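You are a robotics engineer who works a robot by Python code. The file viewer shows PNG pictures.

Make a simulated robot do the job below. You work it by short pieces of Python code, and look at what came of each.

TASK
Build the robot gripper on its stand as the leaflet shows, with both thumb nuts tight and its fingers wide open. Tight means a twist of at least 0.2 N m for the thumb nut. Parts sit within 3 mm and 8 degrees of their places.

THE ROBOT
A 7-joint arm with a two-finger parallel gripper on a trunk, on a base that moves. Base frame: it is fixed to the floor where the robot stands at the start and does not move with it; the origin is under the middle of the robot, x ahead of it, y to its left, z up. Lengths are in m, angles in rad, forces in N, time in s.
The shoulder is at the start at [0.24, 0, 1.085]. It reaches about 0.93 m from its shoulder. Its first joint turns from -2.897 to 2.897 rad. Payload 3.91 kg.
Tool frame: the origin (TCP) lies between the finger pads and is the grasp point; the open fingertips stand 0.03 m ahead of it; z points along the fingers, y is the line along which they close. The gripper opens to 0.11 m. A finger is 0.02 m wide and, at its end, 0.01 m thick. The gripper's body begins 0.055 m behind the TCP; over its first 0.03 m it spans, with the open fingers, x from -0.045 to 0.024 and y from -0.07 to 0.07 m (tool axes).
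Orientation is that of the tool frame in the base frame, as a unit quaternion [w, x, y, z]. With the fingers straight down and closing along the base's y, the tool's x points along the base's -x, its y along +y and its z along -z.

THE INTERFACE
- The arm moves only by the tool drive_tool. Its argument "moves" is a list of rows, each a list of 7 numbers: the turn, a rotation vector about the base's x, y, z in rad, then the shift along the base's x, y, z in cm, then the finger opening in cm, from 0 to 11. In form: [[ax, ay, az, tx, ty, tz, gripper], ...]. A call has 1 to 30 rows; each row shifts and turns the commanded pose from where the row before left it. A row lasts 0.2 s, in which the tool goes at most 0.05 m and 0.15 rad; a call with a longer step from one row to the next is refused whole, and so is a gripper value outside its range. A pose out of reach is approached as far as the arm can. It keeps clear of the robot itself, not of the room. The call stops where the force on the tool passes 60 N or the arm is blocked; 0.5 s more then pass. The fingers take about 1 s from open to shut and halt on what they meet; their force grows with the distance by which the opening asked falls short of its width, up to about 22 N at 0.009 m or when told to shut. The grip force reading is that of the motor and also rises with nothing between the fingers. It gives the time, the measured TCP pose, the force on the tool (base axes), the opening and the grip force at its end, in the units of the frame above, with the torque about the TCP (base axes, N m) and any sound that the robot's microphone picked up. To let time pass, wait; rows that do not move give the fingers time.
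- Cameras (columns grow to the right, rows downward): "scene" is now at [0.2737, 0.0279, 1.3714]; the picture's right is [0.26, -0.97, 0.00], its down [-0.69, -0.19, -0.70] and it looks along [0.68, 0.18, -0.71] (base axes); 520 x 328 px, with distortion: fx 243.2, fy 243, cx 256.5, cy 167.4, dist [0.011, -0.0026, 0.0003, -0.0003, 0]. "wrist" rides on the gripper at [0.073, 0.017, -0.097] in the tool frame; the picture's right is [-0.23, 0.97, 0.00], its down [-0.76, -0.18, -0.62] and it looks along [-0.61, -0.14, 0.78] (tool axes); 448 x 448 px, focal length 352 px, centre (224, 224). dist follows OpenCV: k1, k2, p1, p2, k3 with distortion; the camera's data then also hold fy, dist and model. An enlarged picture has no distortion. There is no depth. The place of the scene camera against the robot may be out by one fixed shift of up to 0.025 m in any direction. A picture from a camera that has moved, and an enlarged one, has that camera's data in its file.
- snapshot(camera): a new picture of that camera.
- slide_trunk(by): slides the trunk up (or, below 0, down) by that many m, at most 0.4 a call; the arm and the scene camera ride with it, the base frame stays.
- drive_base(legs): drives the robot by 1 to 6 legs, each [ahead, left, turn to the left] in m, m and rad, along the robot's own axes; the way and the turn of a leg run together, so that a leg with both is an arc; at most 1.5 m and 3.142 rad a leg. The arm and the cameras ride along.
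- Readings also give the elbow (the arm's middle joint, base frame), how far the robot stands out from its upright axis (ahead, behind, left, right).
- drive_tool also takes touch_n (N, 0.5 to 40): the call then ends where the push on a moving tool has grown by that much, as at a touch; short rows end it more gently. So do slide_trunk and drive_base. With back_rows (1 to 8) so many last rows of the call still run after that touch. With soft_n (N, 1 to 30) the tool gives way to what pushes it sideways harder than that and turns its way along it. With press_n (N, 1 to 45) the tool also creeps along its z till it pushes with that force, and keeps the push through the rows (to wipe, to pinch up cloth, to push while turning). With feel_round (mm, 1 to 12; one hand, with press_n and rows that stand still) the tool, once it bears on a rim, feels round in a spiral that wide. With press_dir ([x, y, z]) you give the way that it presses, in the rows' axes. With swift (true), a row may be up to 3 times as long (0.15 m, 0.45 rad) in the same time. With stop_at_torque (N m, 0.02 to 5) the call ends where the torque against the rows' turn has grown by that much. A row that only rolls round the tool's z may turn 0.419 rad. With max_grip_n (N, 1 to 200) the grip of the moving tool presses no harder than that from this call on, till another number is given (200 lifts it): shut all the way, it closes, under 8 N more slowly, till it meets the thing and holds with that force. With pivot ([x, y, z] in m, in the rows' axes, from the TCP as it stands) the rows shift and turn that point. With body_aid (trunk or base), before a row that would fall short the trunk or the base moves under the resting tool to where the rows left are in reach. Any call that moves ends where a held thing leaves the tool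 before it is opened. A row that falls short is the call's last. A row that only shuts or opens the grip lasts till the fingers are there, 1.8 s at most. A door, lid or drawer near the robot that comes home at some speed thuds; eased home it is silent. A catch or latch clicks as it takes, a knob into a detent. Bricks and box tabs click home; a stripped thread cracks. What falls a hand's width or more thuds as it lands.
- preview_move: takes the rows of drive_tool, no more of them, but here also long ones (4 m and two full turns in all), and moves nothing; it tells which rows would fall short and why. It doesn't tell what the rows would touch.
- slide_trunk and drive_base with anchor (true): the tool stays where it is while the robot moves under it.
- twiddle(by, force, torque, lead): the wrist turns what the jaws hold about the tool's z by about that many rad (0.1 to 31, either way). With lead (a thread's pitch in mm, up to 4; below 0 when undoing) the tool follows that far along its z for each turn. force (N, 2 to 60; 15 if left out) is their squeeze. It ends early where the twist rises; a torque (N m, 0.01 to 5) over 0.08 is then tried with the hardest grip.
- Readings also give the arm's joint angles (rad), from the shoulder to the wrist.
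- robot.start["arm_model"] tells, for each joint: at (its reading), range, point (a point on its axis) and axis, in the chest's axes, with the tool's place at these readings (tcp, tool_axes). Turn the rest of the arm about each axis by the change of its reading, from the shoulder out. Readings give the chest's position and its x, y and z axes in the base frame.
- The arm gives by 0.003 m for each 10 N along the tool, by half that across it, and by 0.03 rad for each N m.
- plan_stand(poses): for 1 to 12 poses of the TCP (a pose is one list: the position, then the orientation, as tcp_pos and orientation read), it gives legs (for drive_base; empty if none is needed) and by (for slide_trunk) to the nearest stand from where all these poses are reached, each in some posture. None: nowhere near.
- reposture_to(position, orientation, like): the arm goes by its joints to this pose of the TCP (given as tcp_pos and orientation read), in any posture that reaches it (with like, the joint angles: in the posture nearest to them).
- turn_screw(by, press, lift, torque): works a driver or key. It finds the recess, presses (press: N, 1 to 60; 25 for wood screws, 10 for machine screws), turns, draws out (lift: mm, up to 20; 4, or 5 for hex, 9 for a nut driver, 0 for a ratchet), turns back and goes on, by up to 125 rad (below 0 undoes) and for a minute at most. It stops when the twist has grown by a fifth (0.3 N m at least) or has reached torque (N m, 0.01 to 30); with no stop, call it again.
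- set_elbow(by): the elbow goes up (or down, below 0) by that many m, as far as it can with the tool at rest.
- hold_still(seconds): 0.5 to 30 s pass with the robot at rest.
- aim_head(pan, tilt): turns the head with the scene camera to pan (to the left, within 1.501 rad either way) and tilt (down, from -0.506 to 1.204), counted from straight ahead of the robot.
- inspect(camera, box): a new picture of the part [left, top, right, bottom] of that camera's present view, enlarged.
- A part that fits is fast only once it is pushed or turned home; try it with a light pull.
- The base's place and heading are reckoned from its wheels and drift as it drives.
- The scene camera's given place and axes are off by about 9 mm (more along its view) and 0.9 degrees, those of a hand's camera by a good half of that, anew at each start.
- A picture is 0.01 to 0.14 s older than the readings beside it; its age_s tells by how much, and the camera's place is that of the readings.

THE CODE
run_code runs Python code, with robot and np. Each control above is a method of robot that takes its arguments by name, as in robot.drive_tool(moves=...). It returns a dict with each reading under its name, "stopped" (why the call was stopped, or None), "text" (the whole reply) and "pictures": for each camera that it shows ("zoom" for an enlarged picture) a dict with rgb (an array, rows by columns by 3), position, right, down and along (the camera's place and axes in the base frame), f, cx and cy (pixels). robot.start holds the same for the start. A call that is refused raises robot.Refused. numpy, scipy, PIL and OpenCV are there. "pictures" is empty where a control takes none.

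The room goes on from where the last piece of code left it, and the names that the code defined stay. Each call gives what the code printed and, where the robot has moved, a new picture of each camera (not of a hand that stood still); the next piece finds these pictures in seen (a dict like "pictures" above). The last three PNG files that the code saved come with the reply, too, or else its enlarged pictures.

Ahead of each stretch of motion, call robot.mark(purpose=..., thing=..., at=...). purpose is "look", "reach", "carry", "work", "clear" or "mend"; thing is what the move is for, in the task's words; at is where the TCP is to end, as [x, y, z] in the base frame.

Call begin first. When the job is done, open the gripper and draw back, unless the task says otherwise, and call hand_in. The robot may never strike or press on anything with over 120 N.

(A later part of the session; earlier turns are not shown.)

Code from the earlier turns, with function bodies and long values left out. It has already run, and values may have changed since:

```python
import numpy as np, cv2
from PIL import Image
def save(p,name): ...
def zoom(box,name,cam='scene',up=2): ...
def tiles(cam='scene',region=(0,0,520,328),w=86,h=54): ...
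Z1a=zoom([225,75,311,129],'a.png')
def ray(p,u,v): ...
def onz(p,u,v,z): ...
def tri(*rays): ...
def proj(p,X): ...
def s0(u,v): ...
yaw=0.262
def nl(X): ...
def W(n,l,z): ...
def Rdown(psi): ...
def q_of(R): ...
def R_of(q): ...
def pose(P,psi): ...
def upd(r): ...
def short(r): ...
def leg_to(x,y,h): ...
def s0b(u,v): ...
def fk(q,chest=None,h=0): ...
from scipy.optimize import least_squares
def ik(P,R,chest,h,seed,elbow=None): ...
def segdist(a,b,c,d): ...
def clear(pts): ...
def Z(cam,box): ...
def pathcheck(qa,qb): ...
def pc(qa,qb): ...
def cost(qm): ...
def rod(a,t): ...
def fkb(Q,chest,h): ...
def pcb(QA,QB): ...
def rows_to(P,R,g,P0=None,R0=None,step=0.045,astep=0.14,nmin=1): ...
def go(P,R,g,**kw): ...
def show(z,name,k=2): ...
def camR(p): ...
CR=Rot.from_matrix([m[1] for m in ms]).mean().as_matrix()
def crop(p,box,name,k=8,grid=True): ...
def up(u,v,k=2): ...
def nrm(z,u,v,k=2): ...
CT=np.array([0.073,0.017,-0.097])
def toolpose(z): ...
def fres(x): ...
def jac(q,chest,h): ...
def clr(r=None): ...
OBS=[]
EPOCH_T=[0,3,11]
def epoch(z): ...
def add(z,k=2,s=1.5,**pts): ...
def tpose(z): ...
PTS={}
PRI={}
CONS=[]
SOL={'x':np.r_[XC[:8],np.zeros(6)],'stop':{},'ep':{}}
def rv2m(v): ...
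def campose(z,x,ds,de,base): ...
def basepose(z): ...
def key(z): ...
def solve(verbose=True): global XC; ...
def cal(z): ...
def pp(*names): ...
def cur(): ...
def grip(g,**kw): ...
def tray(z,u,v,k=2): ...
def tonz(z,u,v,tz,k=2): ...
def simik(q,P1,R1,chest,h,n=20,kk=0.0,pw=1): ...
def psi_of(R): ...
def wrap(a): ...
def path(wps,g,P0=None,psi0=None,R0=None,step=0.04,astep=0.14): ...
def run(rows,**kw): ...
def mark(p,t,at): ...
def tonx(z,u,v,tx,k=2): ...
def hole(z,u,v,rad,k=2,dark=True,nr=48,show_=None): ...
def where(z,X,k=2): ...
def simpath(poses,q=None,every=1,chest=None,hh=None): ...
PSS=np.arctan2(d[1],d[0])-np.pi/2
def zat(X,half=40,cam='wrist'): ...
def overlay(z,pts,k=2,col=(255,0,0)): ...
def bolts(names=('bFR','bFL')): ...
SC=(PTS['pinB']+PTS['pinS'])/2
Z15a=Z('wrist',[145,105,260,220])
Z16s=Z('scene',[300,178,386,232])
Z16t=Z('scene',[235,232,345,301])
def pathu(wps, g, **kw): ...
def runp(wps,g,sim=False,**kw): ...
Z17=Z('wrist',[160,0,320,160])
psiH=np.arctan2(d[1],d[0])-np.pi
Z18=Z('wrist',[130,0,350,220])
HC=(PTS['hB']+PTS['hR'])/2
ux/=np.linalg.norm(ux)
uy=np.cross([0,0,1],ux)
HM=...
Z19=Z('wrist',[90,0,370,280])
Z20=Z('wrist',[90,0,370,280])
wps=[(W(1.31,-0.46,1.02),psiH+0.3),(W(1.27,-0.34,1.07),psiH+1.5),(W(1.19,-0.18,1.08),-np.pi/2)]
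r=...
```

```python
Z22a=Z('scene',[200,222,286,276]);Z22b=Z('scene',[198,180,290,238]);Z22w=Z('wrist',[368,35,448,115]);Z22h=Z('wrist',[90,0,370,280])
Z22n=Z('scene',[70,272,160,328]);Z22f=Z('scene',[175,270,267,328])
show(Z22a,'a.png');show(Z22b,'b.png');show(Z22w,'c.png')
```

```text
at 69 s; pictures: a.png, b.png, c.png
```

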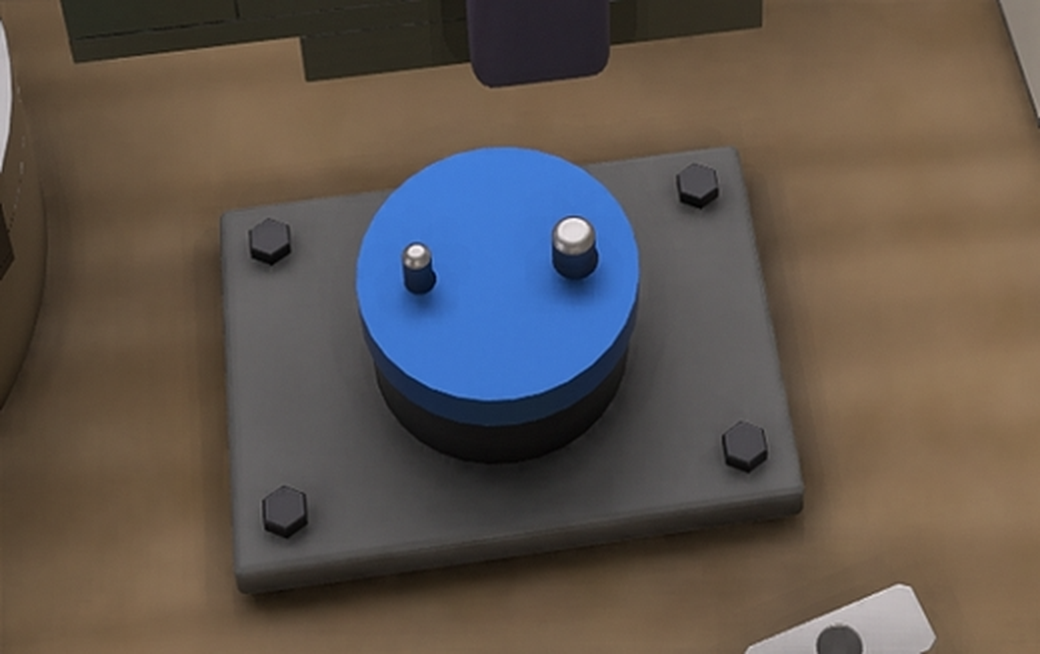

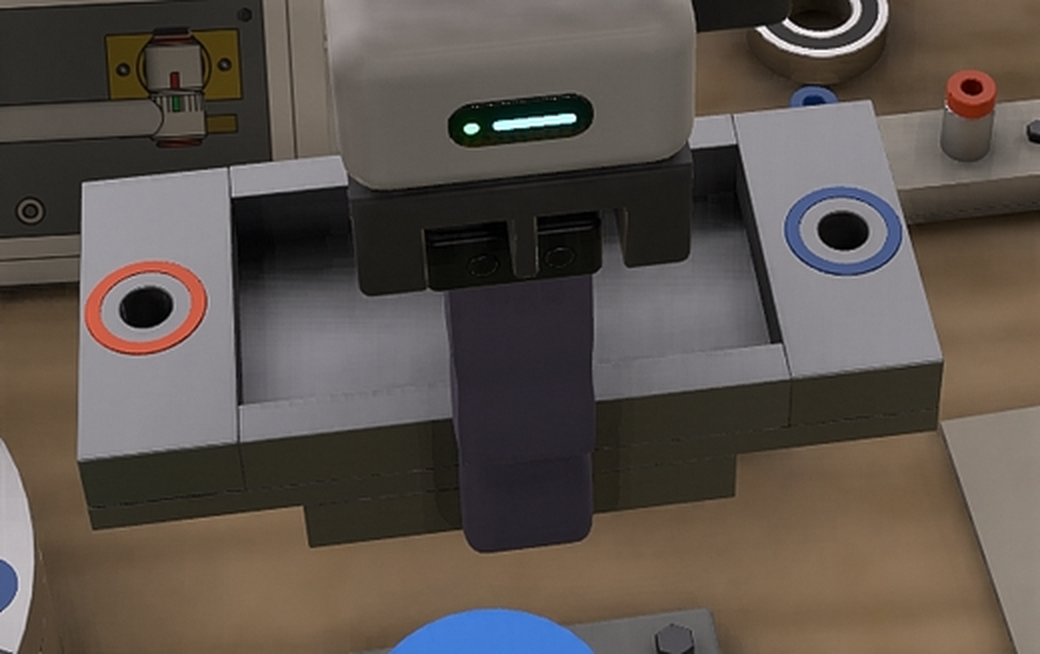

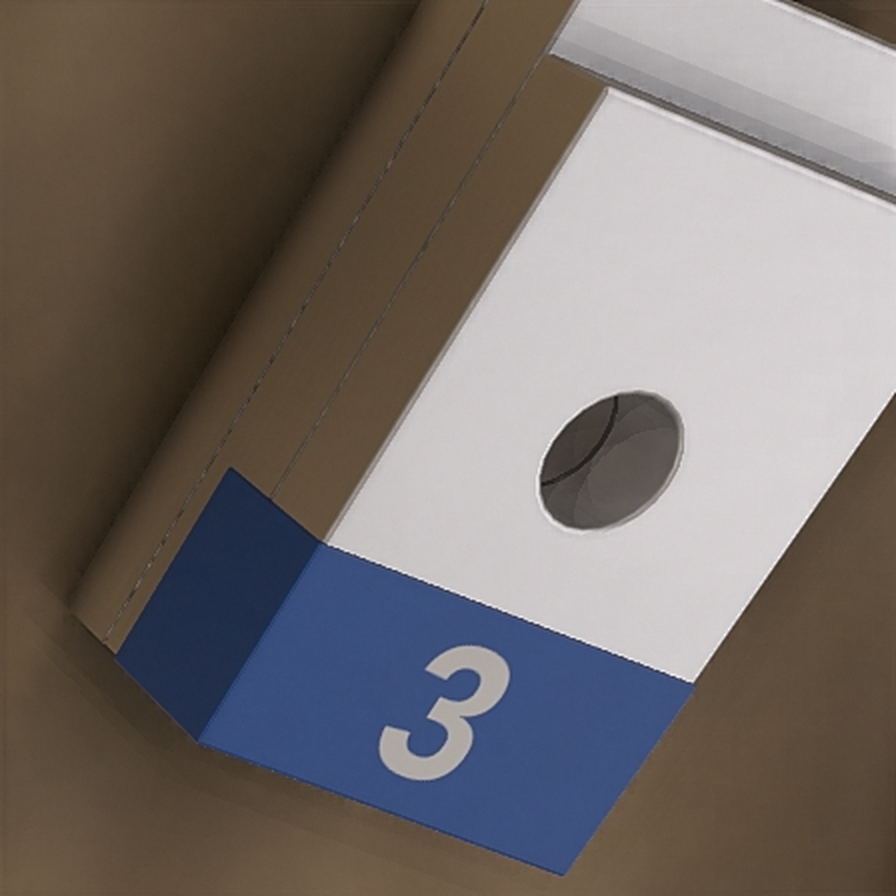

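```python
add(Z22a,pinB=(573,232),pinS=(416,253),bBL=(270,238),bBR=(698,183),bFL=(285,508),bFR=(744,442));add(Z22b,ftR=(972,86))
add(Z22w,s=2.5,j3=(611,461));add(Z15a,j3=(793,818));add(Z16t,j3=(283,591))
solve();pp('pinB','pinS','j3')
HM={'hB':[-58.9,0,30.5],'hR':[58.9,0,30.5],'hAx':[0,0,37.1],'hSF':[0,-26.15,49.75],'hSB':[0,26.15,49.75],'hc1':[-70,-29.6,30.5],'hc2':[70,-29.6,30.5],'hc3':[70,29.6,30.5],'hc4':[-70,29.6,30.5],'pk1':[44.2,22.35,30.5],'pk2':[44.2,-22.35,30.5],'pk3':[-44.2,-22.35,30.5],'pk4':[-44.2,22.35,30.5]}
HM={k:np.array(v)/1000 for k,v in HM.items()}
def inhand(obs,model,t0,R0,rs=0.05,ts=0.02):
    """obs: list of (view,name,(u,v)); pose of the model in the tool frame"""
    x=SOL['x'];cr=CR@rv2m(x[3:6]);ct=CT+x[:3]
    def f(p):
        Rm=rv2m(p[3:])@R0;e=[]
        for z,n,uv in obs:
            X=cr.T@(Rm@model[n]+t0+p[:3]-ct);e+=list((X[:2]/X[2]-nrm(z,*uv))*2*z['f']/1.5)
        return np.r_[e,p[:3]/ts,p[3:]/rs]
    s=least_squares(f,np.zeros(6),x_scale=1e-3);print('inhand t',t0+s.x[:3],'rot',s.x[3:],'res',np.round(s.fun[:-6],1))
    return t0+s.x[:3],rv2m(s.x[3:])@R0
show(Z22h,'a.png')
oh=[(Z22h,'hAx',(485,677)),(Z22h,'hSB',(218,805)),(Z22h,'hSF',(783,709)),(Z22h,'pk1',(117,262)),(Z22h,'pk2',(659,130))]
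tH,RH=inhand(oh,HM,np.array([0,0,0.037]),np.diag([1.,-1,-1]),rs=0.01)
P,R=cur()
sc={'hR':(146,306),'hB':(843,231),'hc2':(83,183),'hc3':(78,459),'hc4':(943,359),'hc1':(870,100),'pk1':(240,406),'pk4':(784,342)}
for n,uv in sc.items():
    X=P+R.apply(RH@HM[n]+tH);print(n,where(Z22b,X)-uv)
```

```text
rms 0.41 wrist [-0.0057 -0.0074  0.0075 -0.0037  0.0031 -0.0035  0.0097  0.0007] sd [0.0003 0.0001 0.0005 0.0009 0.0009 0.0009] scene [-0.0092  0.0048  0.0244 -0.0037  0.0046 -0.0092]
ep {0: array([ 0.0035, -0.0001, -0.0043]), 1: array([ 0.0035, -0.0001, -0.0043]), 2: array([ 0.0004,  0.0008, -0.0027]), 3: array([-0.0017, -0.0005, -0.0032]), 4: array([0., 0., 0.])}
pinB [ 0.9767 -0.1745  0.9   ] [0.7 0.7 0.5]
pinS [ 0.9767 -0.1426  0.9   ] [0.7 0.7 0.5]
j3 [ 1.0931 -0.2139  0.8799] [0.7 0.7 0.6]
inhand t [0.0006 0.0001 0.0379] rot [0.0016 0.0042 0.0037] res [ 0.2 -0.5  0.4  0.5  0.2  0.7  0.4 -0.9 -1.   0.1]
hR [-3.2403  2.5332]
hB [-4.3272  5.0968]
hc2 [-4.9657  0.4506]
hc3 [-6.1214  2.1368]
hc4 [-3.2879  6.7312]
hc1 [-1.8906  5.4073]
pk1 [-4.697   0.4978]
pk4 [-7.3488  5.789 ]
at 69 s; pictures: a.png
```

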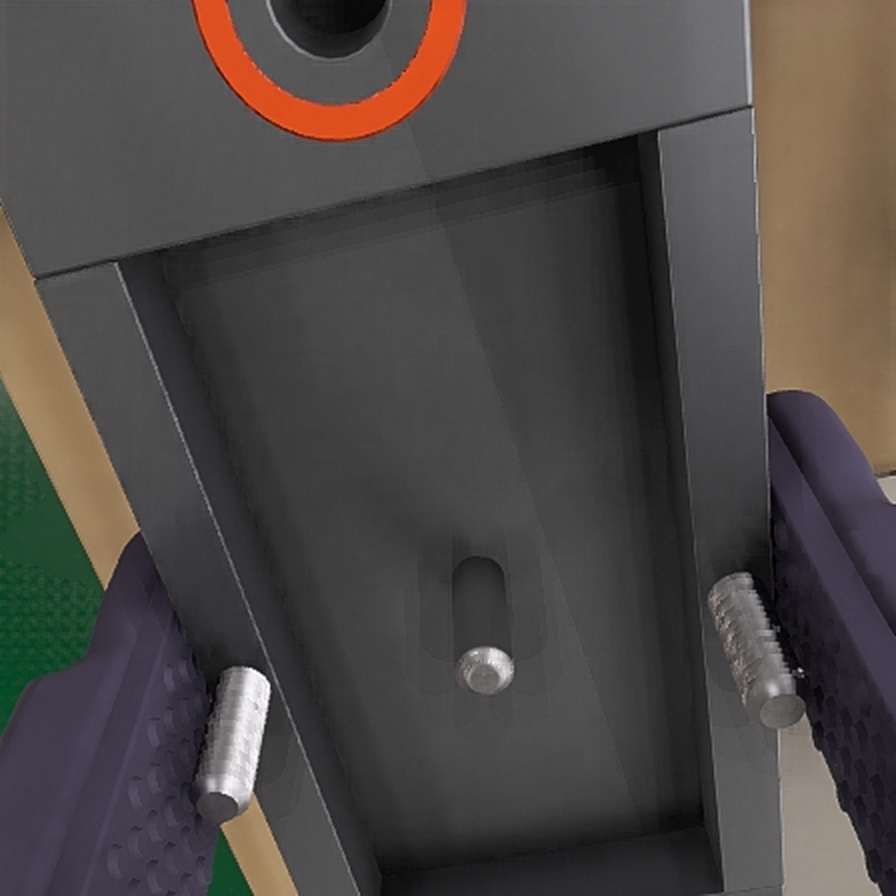

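```python
def standframe():
    global SC,PSS
    SC=(PTS['pinB']+PTS['pinS'])/2;d=nl(PTS['bFL']+PTS['bBL']-PTS['bFR']-PTS['bBR']);PSS=np.arctan2(d[1],d[0])-np.pi/2;return SC,PSS
print(standframe())
def tcp_for(Xw,psi,toff): return np.array(Xw)-Rdown(yaw+psi).apply(toff)
psi=PSS-np.pi/2+0.002
Pt=tcp_for([SC[0],SC[1],0.906],psi,tH)
r=runp([([Pt[0],Pt[1],1.0],psi),(Pt,psi)],0,step=0.03)
Z23=Z('scene',[198,210,288,267]);Z23b=Z('scene',[200,232,286,286]);P,R=cur()
Image.fromarray(overlay(Z23,[P+R.apply(RH@HM[n]+tH) for n in sc]+[PTS['bFL'],PTS['bFR']])).save('a.png');show(Z23b,'b.png')
```

```text
(array([0.9844, 0.0998, 0.9   ]), np.float64(-0.0006505824385267811))
t 71.4 stop: None | tcp [0.986  0.1001 0.9433] nl [ 0.9783 -0.1587  0.9433] q [0.001, 0.608, 0.794, -0.003] F [-0.6, -0.8, -4.1] M [0.02, 0.0, 0.01] grip 0.0598 22.4
   joints [1.164, 1.691, -1.655, 2.208, -1.524, 1.438, -0.543] elbow [ 0.7653 -0.4477  1.1978] base [0.3757, -0.0349, 0.255] trunk [-0.672, 0.011]
   >> joints allow a turn about the tool's z of: [3.665, -2.443]
   clear [0.281 0.125 0.129]
at 71 s; pictures: scene, wrist, a.png, b.png
```

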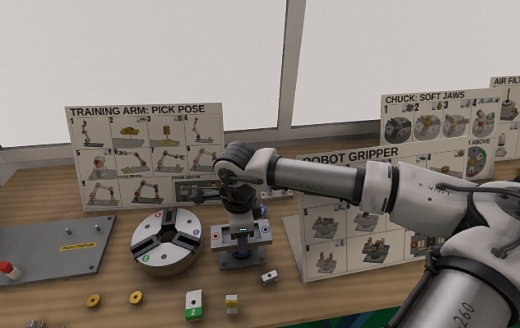

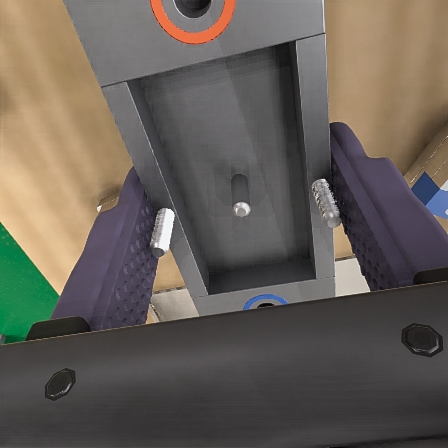

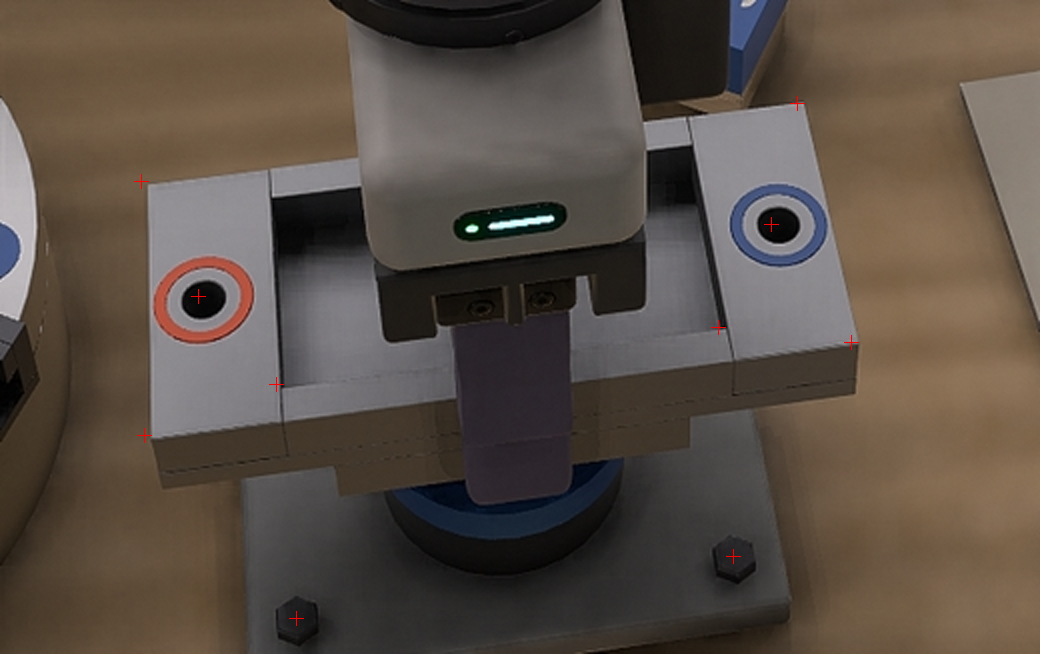

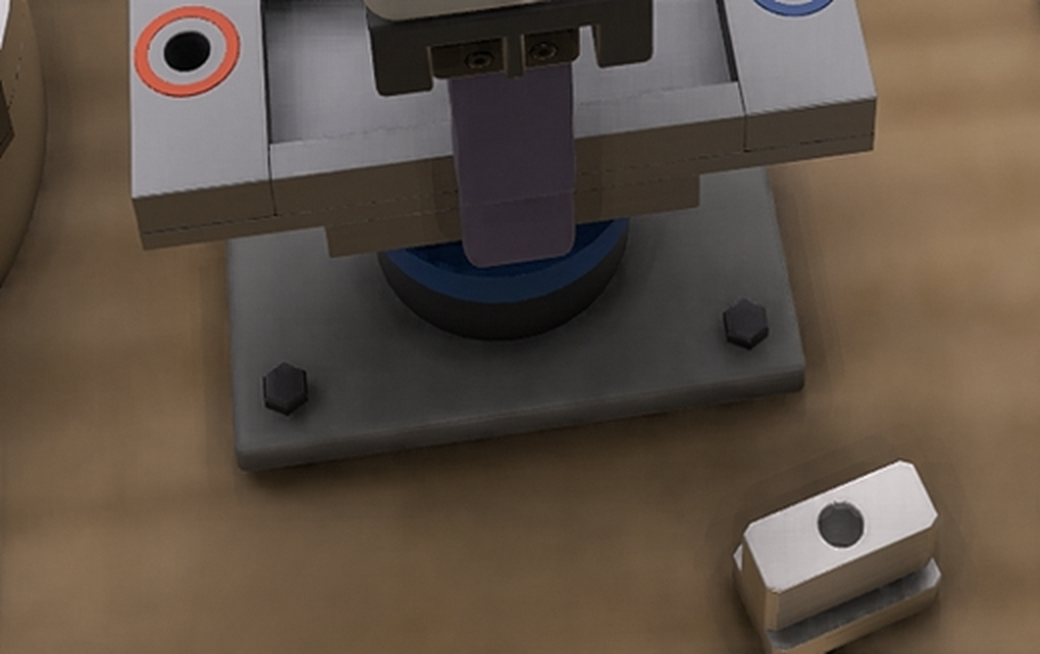

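```python
def fitworld(obs,model,t0,R0,ts=(0.005,0.005,0.0007),rs=(0.003,0.003,0.02)):
    cs={id(z):cal(z) for z,_,_ in obs}
    def f(p):
        Rm=rv2m(p[3:])@R0
        e=[(proj(cs[id(z)],Rm@model[n]+t0+p[:3])[0]*2-uv)/1.5 for z,n,uv in obs]
        return np.r_[np.ravel(e),p[:3]/np.array(ts),p[3:]/np.array(rs)]
    s=least_squares(f,np.zeros(6),x_scale=1e-3);print('fit shift',nl(s.x[:3]),'rot',s.x[3:],'res',np.round(s.fun[:-6],1))
    return t0+s.x[:3],rv2m(s.x[3:])@R0
add(Z23,bFL=(297,618),bFR=(734,556));solve(False);standframe();P,R=cur()
o={'hR':(203,299),'hB':(778,225),'hc2':(148,184),'hc3':(151,437),'hc4':(858,344),'hc1':(804,103),'pk1':(282,387),'pk4':(726,328)}
tw,Rw=fitworld([(Z23,n,uv) for n,uv in o.items()],HM,P+R.apply(tH),R.as_matrix()@RH)
dx=SC-tw;ax=nl(Rw[:,0]);dpsi=PSS-(np.arctan2(ax[1],ax[0])-np.pi/2);print(nl(dx),dpsi,Rw[2])
rows=[[0,0,float(dpsi),float(dx[0]*100),float(dx[1]*100),-0.2,0],[0,0,0,0,0,-1.6,0]]
r=run(rows,touch_n=8)
```

```text
fit shift [-0.0007 -0.0011  0.0002] rot [-0.0009 -0.0004  0.0012] res [ 0.9 -0.3 -0.4  0.4 -0.6 -0.2 -0.1  0.2  0.4 -0.5 -0.4  0.4  0.5 -0.2
 -0.4  0.3]
[-0.001   0.0009 -0.0062] 0.0009022124126525366 [-0.0014  0.0047  1.    ]
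t 72.7 stop: None | tcp [0.9835 0.0995 0.9263] nl [ 0.9757 -0.1586  0.9263] q [0.002, 0.608, 0.794, -0.001] F [2.4, 0.3, 1.3] M [0.1, -0.03, 0.05] grip 0.0598 21.8
   joints [1.159, 1.67, -1.693, 2.21, -1.567, 1.415, -0.534] elbow [ 0.7636 -0.4454  1.1902] base [0.3757, -0.035, 0.255] trunk [-0.672, 0.011]
   >> joints allow a turn about the tool's z of: [3.491, -2.443]
   clear [0.277 0.12  0.13 ]
at 73 s; pictures: scene, wrist
```

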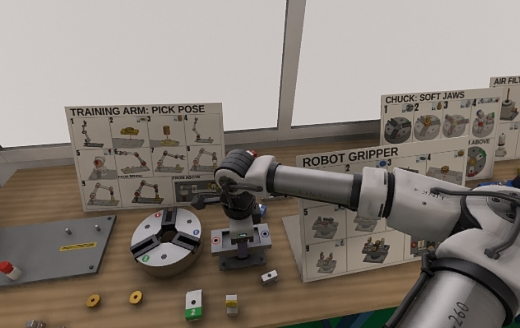

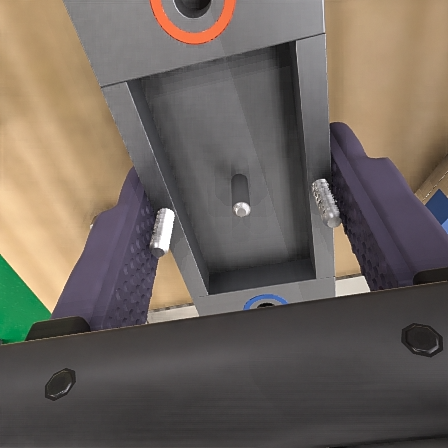

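```python
mark('clear','housing',[SC[0],SC[1],1.0])
r=grip(7.4)
Z1a.update(cam='scene',r={'clock':1.5});c=cal(Z1a)
for n,uv,zz in [('gear',(360,388),0.862),('brass',(335,445),0.90),('brassb',(335,575),0.85),('finger2 top',(195,358),0.905),('finger2 foot',(197,530),0.85),('rack2 post',(569,432),0.885),('rack2 c',(600,546),0.85),('rack2 end',(698,487),0.85),('blue c',(334,344),0.85),('blue c2',(226,298),0.85),('key',(497,362),0.853),('key2',(558,385),0.853),('drift',(812,270),0.85),('leafBR',(206,626),0.85),('stem',(142,251),0.915)]:
    print(n,nl(onz(c,*up(*uv),zz)))
Z24=Z('wrist',[90,0,370,280]);Z24s=Z('scene',[198,215,288,272]);show(Z24,'a.png');show(Z24s,'b.png')
```

```text
t 73.8 stop: None | tcp [0.9836 0.0995 0.9263] nl [ 0.9758 -0.1587  0.9263] q [0.001, 0.608, 0.794, 0.0] F [0.2, 0.4, 0.0] M [0.01, 0.0, 0.0] grip 0.0739 0.0
   joints [1.161, 1.67, -1.693, 2.21, -1.566, 1.414, -0.536] elbow [ 0.7653 -0.4439  1.1896] base [0.3757, -0.0349, 0.255] trunk [-0.672, 0.01]
   >> mean force: [-0.3, -0.08, -0.79]
   >> joints allow a turn about the tool's z of: [3.491, -2.443]
gear [ 0.9578 -0.8599  0.862 ]
brass [ 0.8824 -0.7688  0.9   ]
brassb [ 0.8837 -0.7701  0.85  ]
finger2 top [ 0.9542 -0.7736  0.905 ]
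finger2 foot [ 0.94   -0.7586  0.85  ]
rack2 post [ 0.8514 -0.8531  0.885 ]
rack2 c [ 0.8315 -0.8492  0.85  ]
rack2 end [ 0.8338 -0.9067  0.85  ]
blue c [ 1.0075 -0.8974  0.85  ]
blue c2 [ 1.0669 -0.8966  0.85  ]
key [ 0.9479 -0.9257  0.853 ]
key2 [ 0.9186 -0.9275  0.853 ]
drift [ 0.9156 -1.083   0.85  ]
leafBR [ 0.8911 -0.7157  0.85  ]
stem [ 1.0142 -0.8052  0.915 ]
at 74 s; pictures: scene, wrist, a.png, b.png
```

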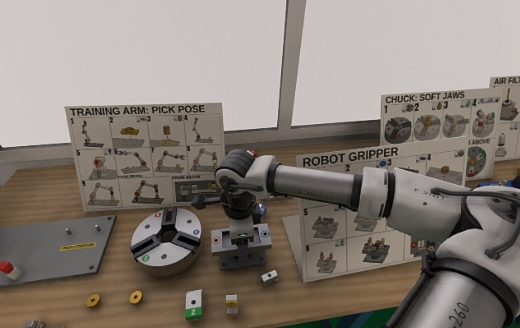

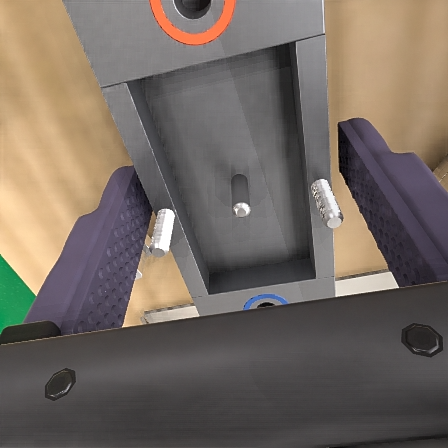

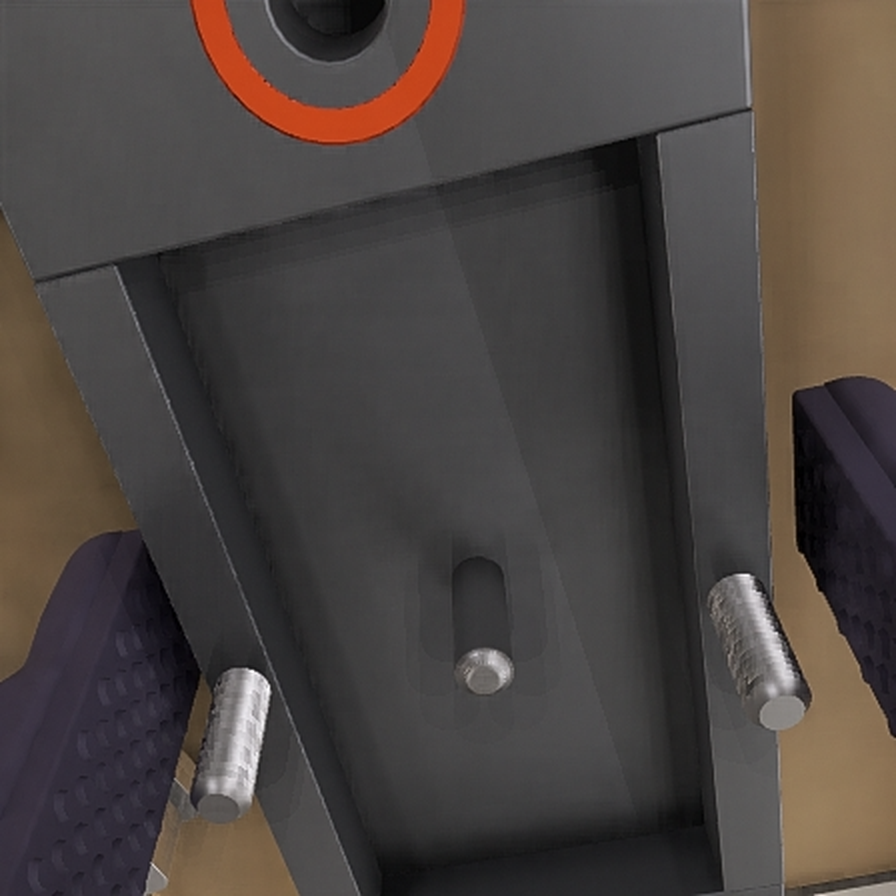

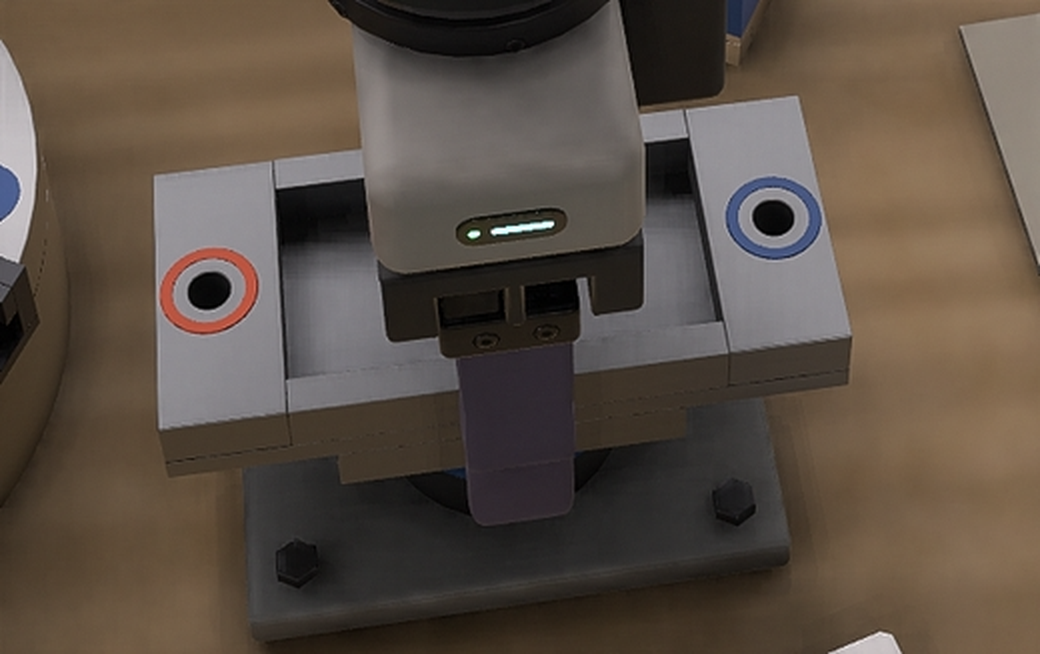

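```python
add(Z24,HAx=(485,678),SF=(218,807),SB=(783,713),PFL=(117,265),PBL=(659,134))
add(Z24s,HR=(209,291),HB=(773,217),CBL=(155,176),CFL=(159,430),CFR=(850,335),CBR=(797,96),PFL=(286,380),PFR=(722,321),PBL=(276,190),PBR=(687,138),bFL=(297,560),bFR=(734,499))
HW={'HR':[0,58.9,0],'HB':[0,-58.9,0],'HAx':[0,0,6.6],'SF':[-26.15,0,19.25],'SB':[26.15,0,19.25],'CFL':[-29.6,70,0],'CBL':[29.6,70,0],'CFR':[-29.6,-70,0],'CBR':[29.6,-70,0],'PFL':[-22.35,44.2,0],'PBL':[22.35,44.2,0],'PFR':[-22.35,-44.2,0],'PBR':[22.35,-44.2,0]}
HW={k:np.array(v)/1000 for k,v in HW.items()}
def rigid(D,M):
    ns=[n for n in M if n in D]
    if len(ns)<3: raise KeyError
    A=np.array([M[n] for n in ns]);B=np.array([D[n] for n in ns]);a=A-A.mean(0);b=B-B.mean(0)
    th=np.arctan2((a[:,0]*b[:,1]-a[:,1]*b[:,0]).sum(),(a[:,:2]*b[:,:2]).sum());Rz=rv2m([0,0,th])
    return B.mean(0)-Rz@A.mean(0),th,(b-a@Rz.T).ravel()
CONS.append(lambda D:rigid(D,HW)[2]/0.00015)
for n in HW: PRI[n]=(0.920+HW[n][2],0.003)
solve();c,th,_=rigid(PTS,HW);print(nl(c),th-yaw,nl(standframe()[0]))
G=W(0.958,-0.86,0.881)
mark('reach','pinion',G)
r=runp([([SC[0],SC[1],0.985],-np.pi/2),(W(0.93,-0.19,1.04),-1.2),(W(0.87,-0.33,1.05),-0.6),(W(0.86,-0.50,1.05),0)],5,step=0.045)
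P=W(0.35,-0.33,0)
r=upd(robot.drive_base(legs=[leg_to(P[0],P[1],0.257)])); short(r);print(clr());EPOCH_T.append(r['clock']-0.2)
```

```text
rms 0.41 wrist [-0.0057 -0.0074  0.0074 -0.0037  0.003  -0.0036  0.0097  0.0007] sd [0.0003 0.0001 0.0004 0.0009 0.0009 0.0009] scene [-0.0089  0.0048  0.0239 -0.0038  0.0043 -0.0088]
ep {0: array([ 0.0033, -0.0002, -0.0045]), 1: array([ 0.0033, -0.0002, -0.0045]), 2: array([ 0.0002,  0.0008, -0.0029]), 3: array([-0.0019, -0.0006, -0.0034]), 4: array([0., 0., 0.])}
[ 0.9765 -0.1588  0.9201] -0.0005495096313710701 [ 0.9764 -0.1585  0.9   ]
t 77.8 stop: None | tcp [ 0.957  -0.2489  1.0486] nl [ 0.8599 -0.4883  1.0486] q [0.0, -0.112, 0.994, -0.002] F [0.3, 0.0, -4.2] M [-0.01, 0.01, -0.01] grip 0.06 21.1
   joints [1.899, 1.602, -1.333, 1.97, -1.45, 1.777, -3.023] elbow [ 0.5049 -0.4785  1.1771] base [0.3757, -0.0349, 0.255] trunk [-0.672, 0.01]
   >> out of reach, approached as far as the arm can: row 13 (row 13: joint 6, 7 at its end (1 is at the shoulder); short by 0.012 m and 0.035 rad)
   >> joints allow a turn about the tool's z of: [5.934, 0.0]
   clear [0.425 0.222 0.174]
t 80.1 stop: None | tcp [ 1.0071 -0.4428  1.0487] nl [ 0.858  -0.6885  1.0487] q [0.0, -0.114, 0.993, -0.002] F [1.1, 0.2, -3.8] M [-0.02, 0.02, 0.01] grip 0.06 21.3
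   joints [1.866, 1.494, -1.25, 1.97, -1.518, 1.897, -3.011] elbow [ 0.515  -0.6861  1.1379] base [0.4197, -0.2273, 0.257] trunk [-0.668, 0.014]
[0.403 0.227 0.123]
at 80 s; pictures: scene, wrist
```

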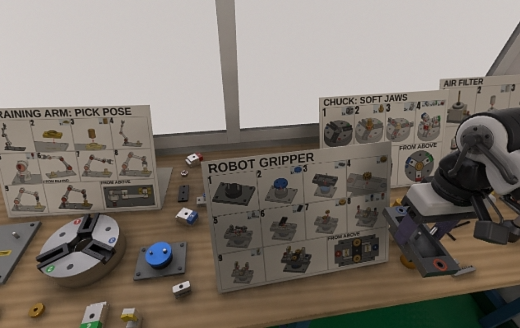

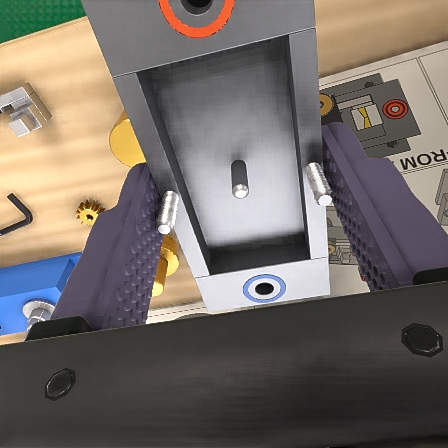

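```python
mark('mend','housing',[SC[0],SC[1],0.94])
Z25=Z('wrist',[90,0,400,310]);Z25g=Z('wrist',[48,172,128,252]);Z25r=Z('wrist',[0,70,80,150]);Z25s=Z('scene',[120,232,206,286]);Z25h=Z('scene',[370,185,520,280])
show(Z25,'a.png');show(Z25s,'b.png');show(Z25h,'c.png')
```

```text
at 80 s; pictures: a.png, b.png, c.png
```

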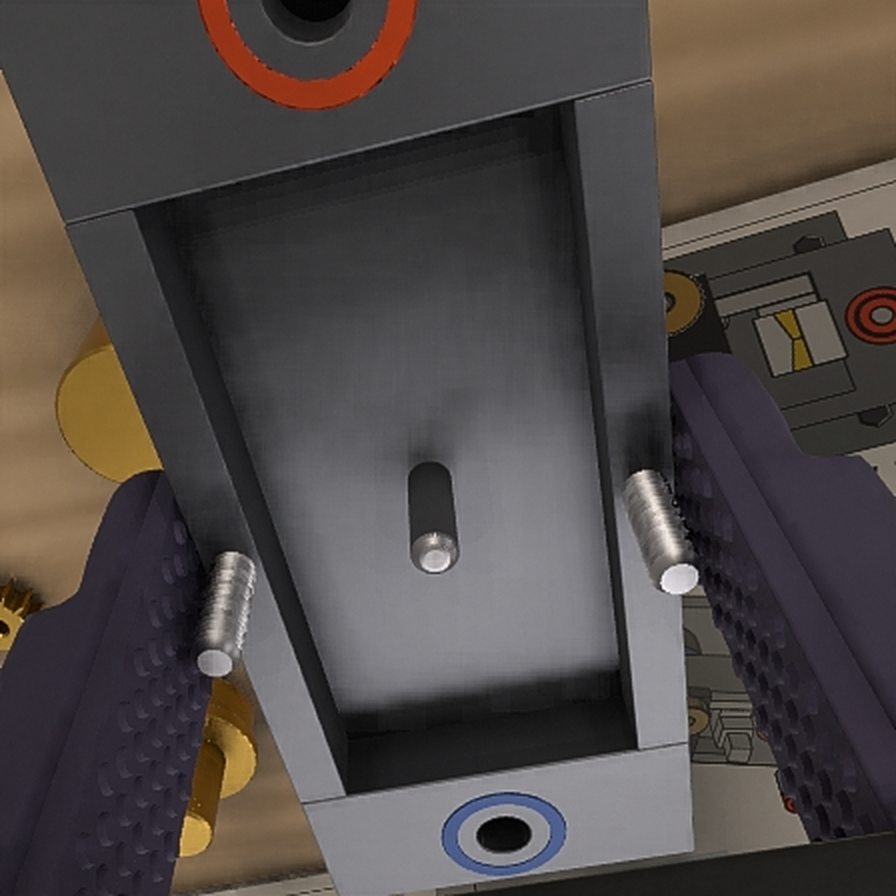

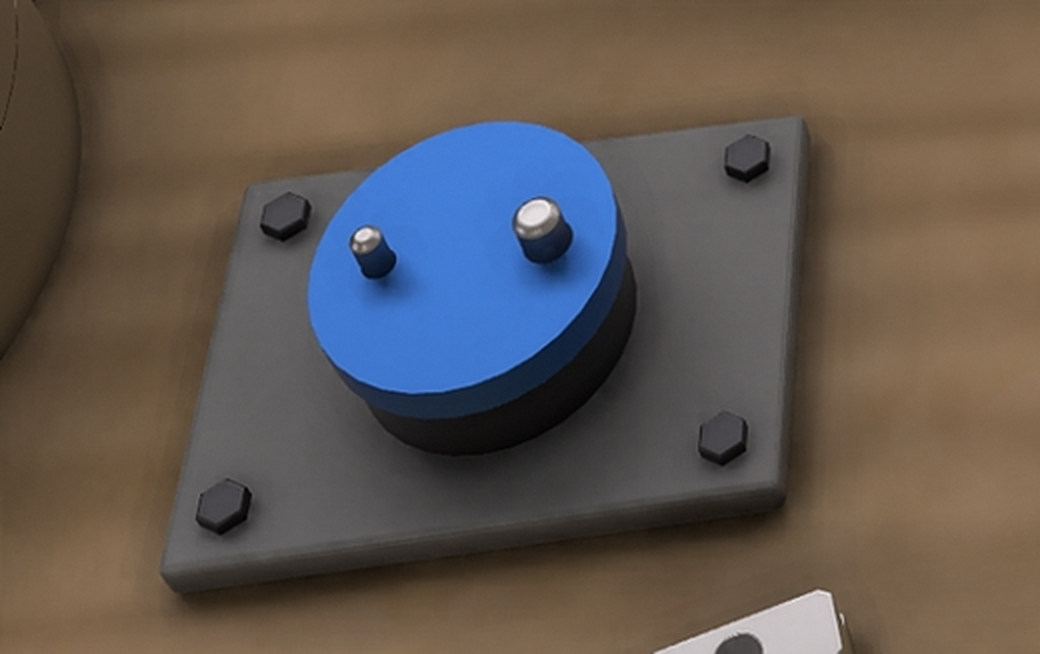

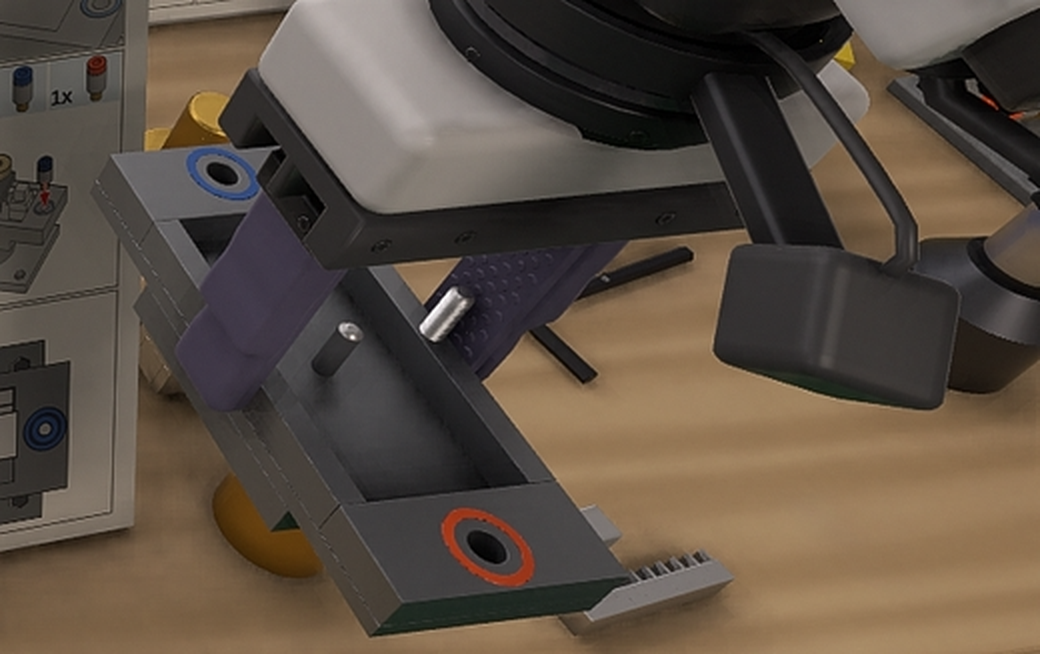

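```python
OBS[:]=[o for o in OBS if o[1] not in HW]
for n in HW: PTS.pop(n,None)
add(Z25s,pinB=(536,214),pinS=(365,237),bBL=(284,213),bBR=(747,155),bFL=(222,503),bFR=(722,435));solve(False);print(standframe(),nl(SC))
oh=[(Z25,'hAx',(435,558)),(Z25,'hSB',(215,661)),(Z25,'hSF',(678,578)),(Z25,'pk1',(134,210)),(Z25,'pk2',(574,100)),(Z25,'pk3',(638,749)),(Z25,'pk4',(346,794)),(Z25,'hB',(504,834))]
tH,RH=inhand(oh,HM,np.array([0,0,0.048]),np.diag([1.,-1,-1]),rs=0.05)
psi=PSS-np.pi/2
Pt=tcp_for([SC[0],SC[1],0.907],psi,tH)
wps=[(W(0.85,-0.50,1.06),-0.6),(W(0.86,-0.30,1.06),-1.3),(W(0.91,-0.18,1.05),psi),([Pt[0],Pt[1],1.0],psi),(Pt,psi)]
rows=runp(wps,0,sim=2,step=0.035)
show(Z25g,'a.png');show(Z25r,'b.png')
```

```text
(array([0.9853, 0.0966, 0.8999]), np.float64(-0.0006679733860459613)) [ 0.9767 -0.1619  0.8999]
inhand t [-0.0006  0.      0.0498] rot [-0.0002 -0.0034  0.0021] res [ 0.  -0.1 -0.5  0.3  0.7  0.3  0.4 -0.8 -0.8  0.6 -0.1 -0.6  0.4 -0.1
 -0.   0.3]
[ 1.87  1.53 -1.27  2.06 -1.46  1.86 -2.82] el [ 0.51 -0.68  1.15] tcp [ 0.855 -0.654  1.052] [0.403 0.229 0.135] cam 0.288
[ 1.87  1.62 -1.27  2.23 -1.35  1.77 -2.43] el [ 0.51 -0.68  1.18] tcp [ 0.851 -0.585  1.057] [0.403 0.234 0.177] cam 0.283
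[ 1.81  1.71 -1.27  2.36 -1.26  1.68 -2.01] el [ 0.53 -0.68  1.21] tcp [ 0.85  -0.517  1.06 ] [0.403 0.237 0.183] cam 0.272
[ 1.7   1.8  -1.26  2.46 -1.18  1.58 -1.57] el [ 0.57 -0.68  1.25] tcp [ 0.849 -0.448  1.06 ] [0.403 0.236 0.182] cam 0.255
[ 1.54  1.9  -1.25  2.52 -1.12  1.48 -1.09] el [ 0.63 -0.67  1.28] tcp [ 0.849 -0.379  1.06 ] [0.403 0.236 0.156] cam 0.23
[ 1.3   1.98 -1.27  2.51 -1.1   1.41 -0.65] el [ 0.71 -0.64  1.31] tcp [ 0.857 -0.311  1.06 ] [0.38  0.229 0.123] cam 0.218
[ 1.03  2.01 -1.35  2.42 -1.11  1.39 -0.31] el [ 0.78 -0.59  1.31] tcp [ 0.878 -0.245  1.058] [0.321 0.216 0.112] cam 0.221
[ 0.77  1.98 -1.44  2.27 -1.17  1.4  -0.08] el [ 0.85 -0.54  1.3 ] tcp [ 0.907 -0.184  1.051] [0.266 0.204 0.129] cam 0.241
[ 0.65  1.88 -1.55  2.11 -1.29  1.43 -0.14] el [ 0.88 -0.51  1.27] tcp [ 0.963 -0.163  1.021] [0.214 0.153 0.127] cam 0.234
[ 0.62  1.77 -1.67  2.08 -1.44  1.39 -0.13] el [ 0.9  -0.51  1.22] tcp [ 0.977 -0.161  0.957] [0.175 0.103 0.128] cam 0.226
19 every row is in reach
at 80 s; pictures: scene, wrist, a.png, b.png
```

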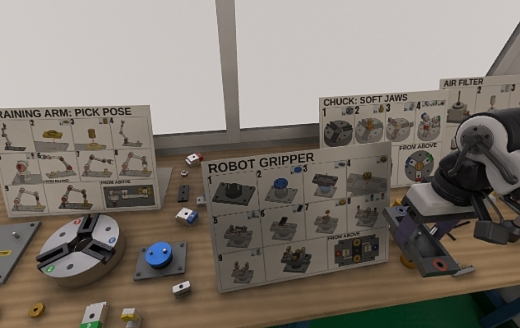

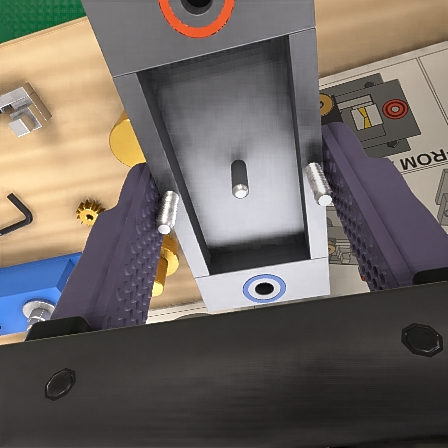

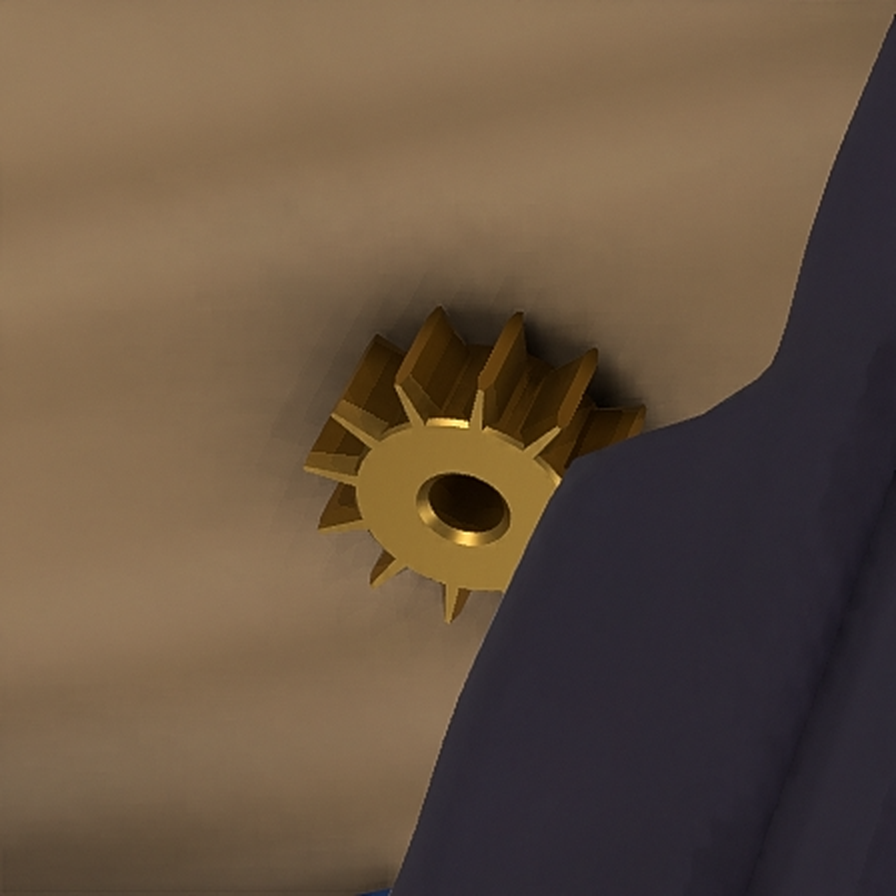

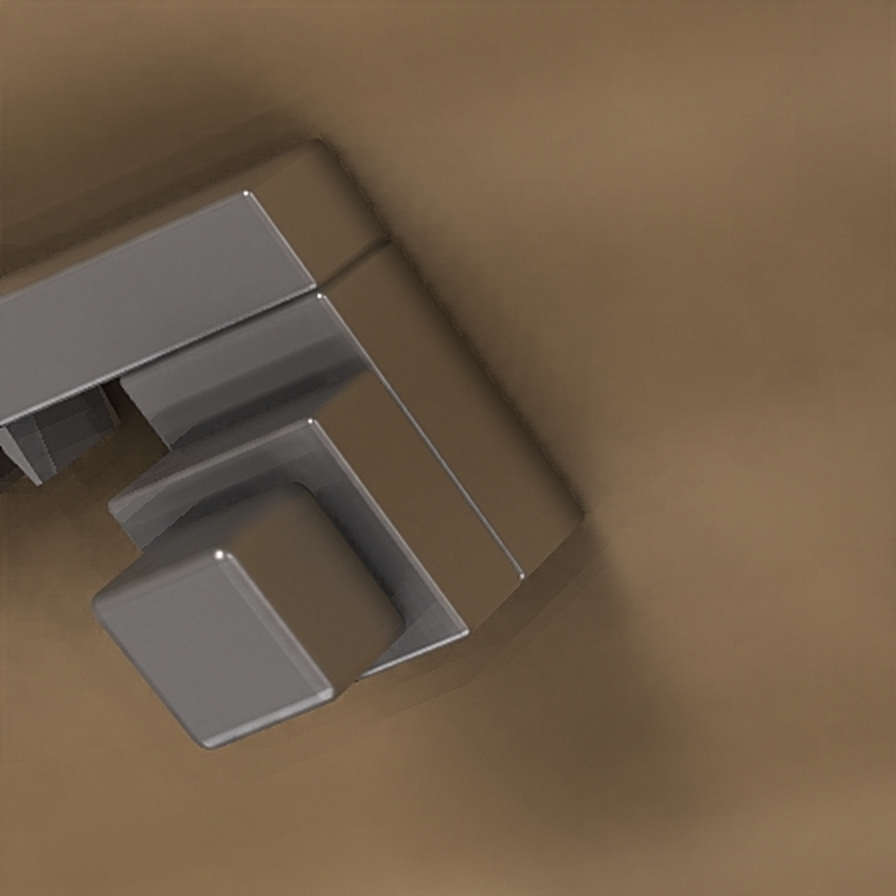

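```python
r=runp(wps,0,step=0.035)
Z26=zat([SC[0],SC[1],0.905],48,'scene');Z26h=Z('wrist',[90,0,400,310]);P,R=cur()
Image.fromarray(overlay(Z26,[P+R.apply(RH@HM[n]+tH) for n in sc]+[PTS['bFL'],PTS['bFR']])).save('a.png');show(Z26h,'b.png')
```

```text
t 84.3 stop: None | tcp [0.9846 0.098  0.9569] nl [ 0.9764 -0.1604  0.9569] q [-0.001, 0.608, 0.794, -0.001] F [0.4, 0.1, -4.9] M [0.02, 0.0, -0.03] grip 0.06 21.1
   joints [0.613, 1.775, -1.686, 2.084, -1.443, 1.372, -0.129] elbow [ 0.8959 -0.5063  1.2303] base [0.4198, -0.2277, 0.257] trunk [-0.675, 0.007]
   >> joints allow a turn about the tool's z of: [3.142, -2.793]
   clear [0.178 0.105 0.128]
at 84 s; pictures: scene, wrist, a.png, b.png
```

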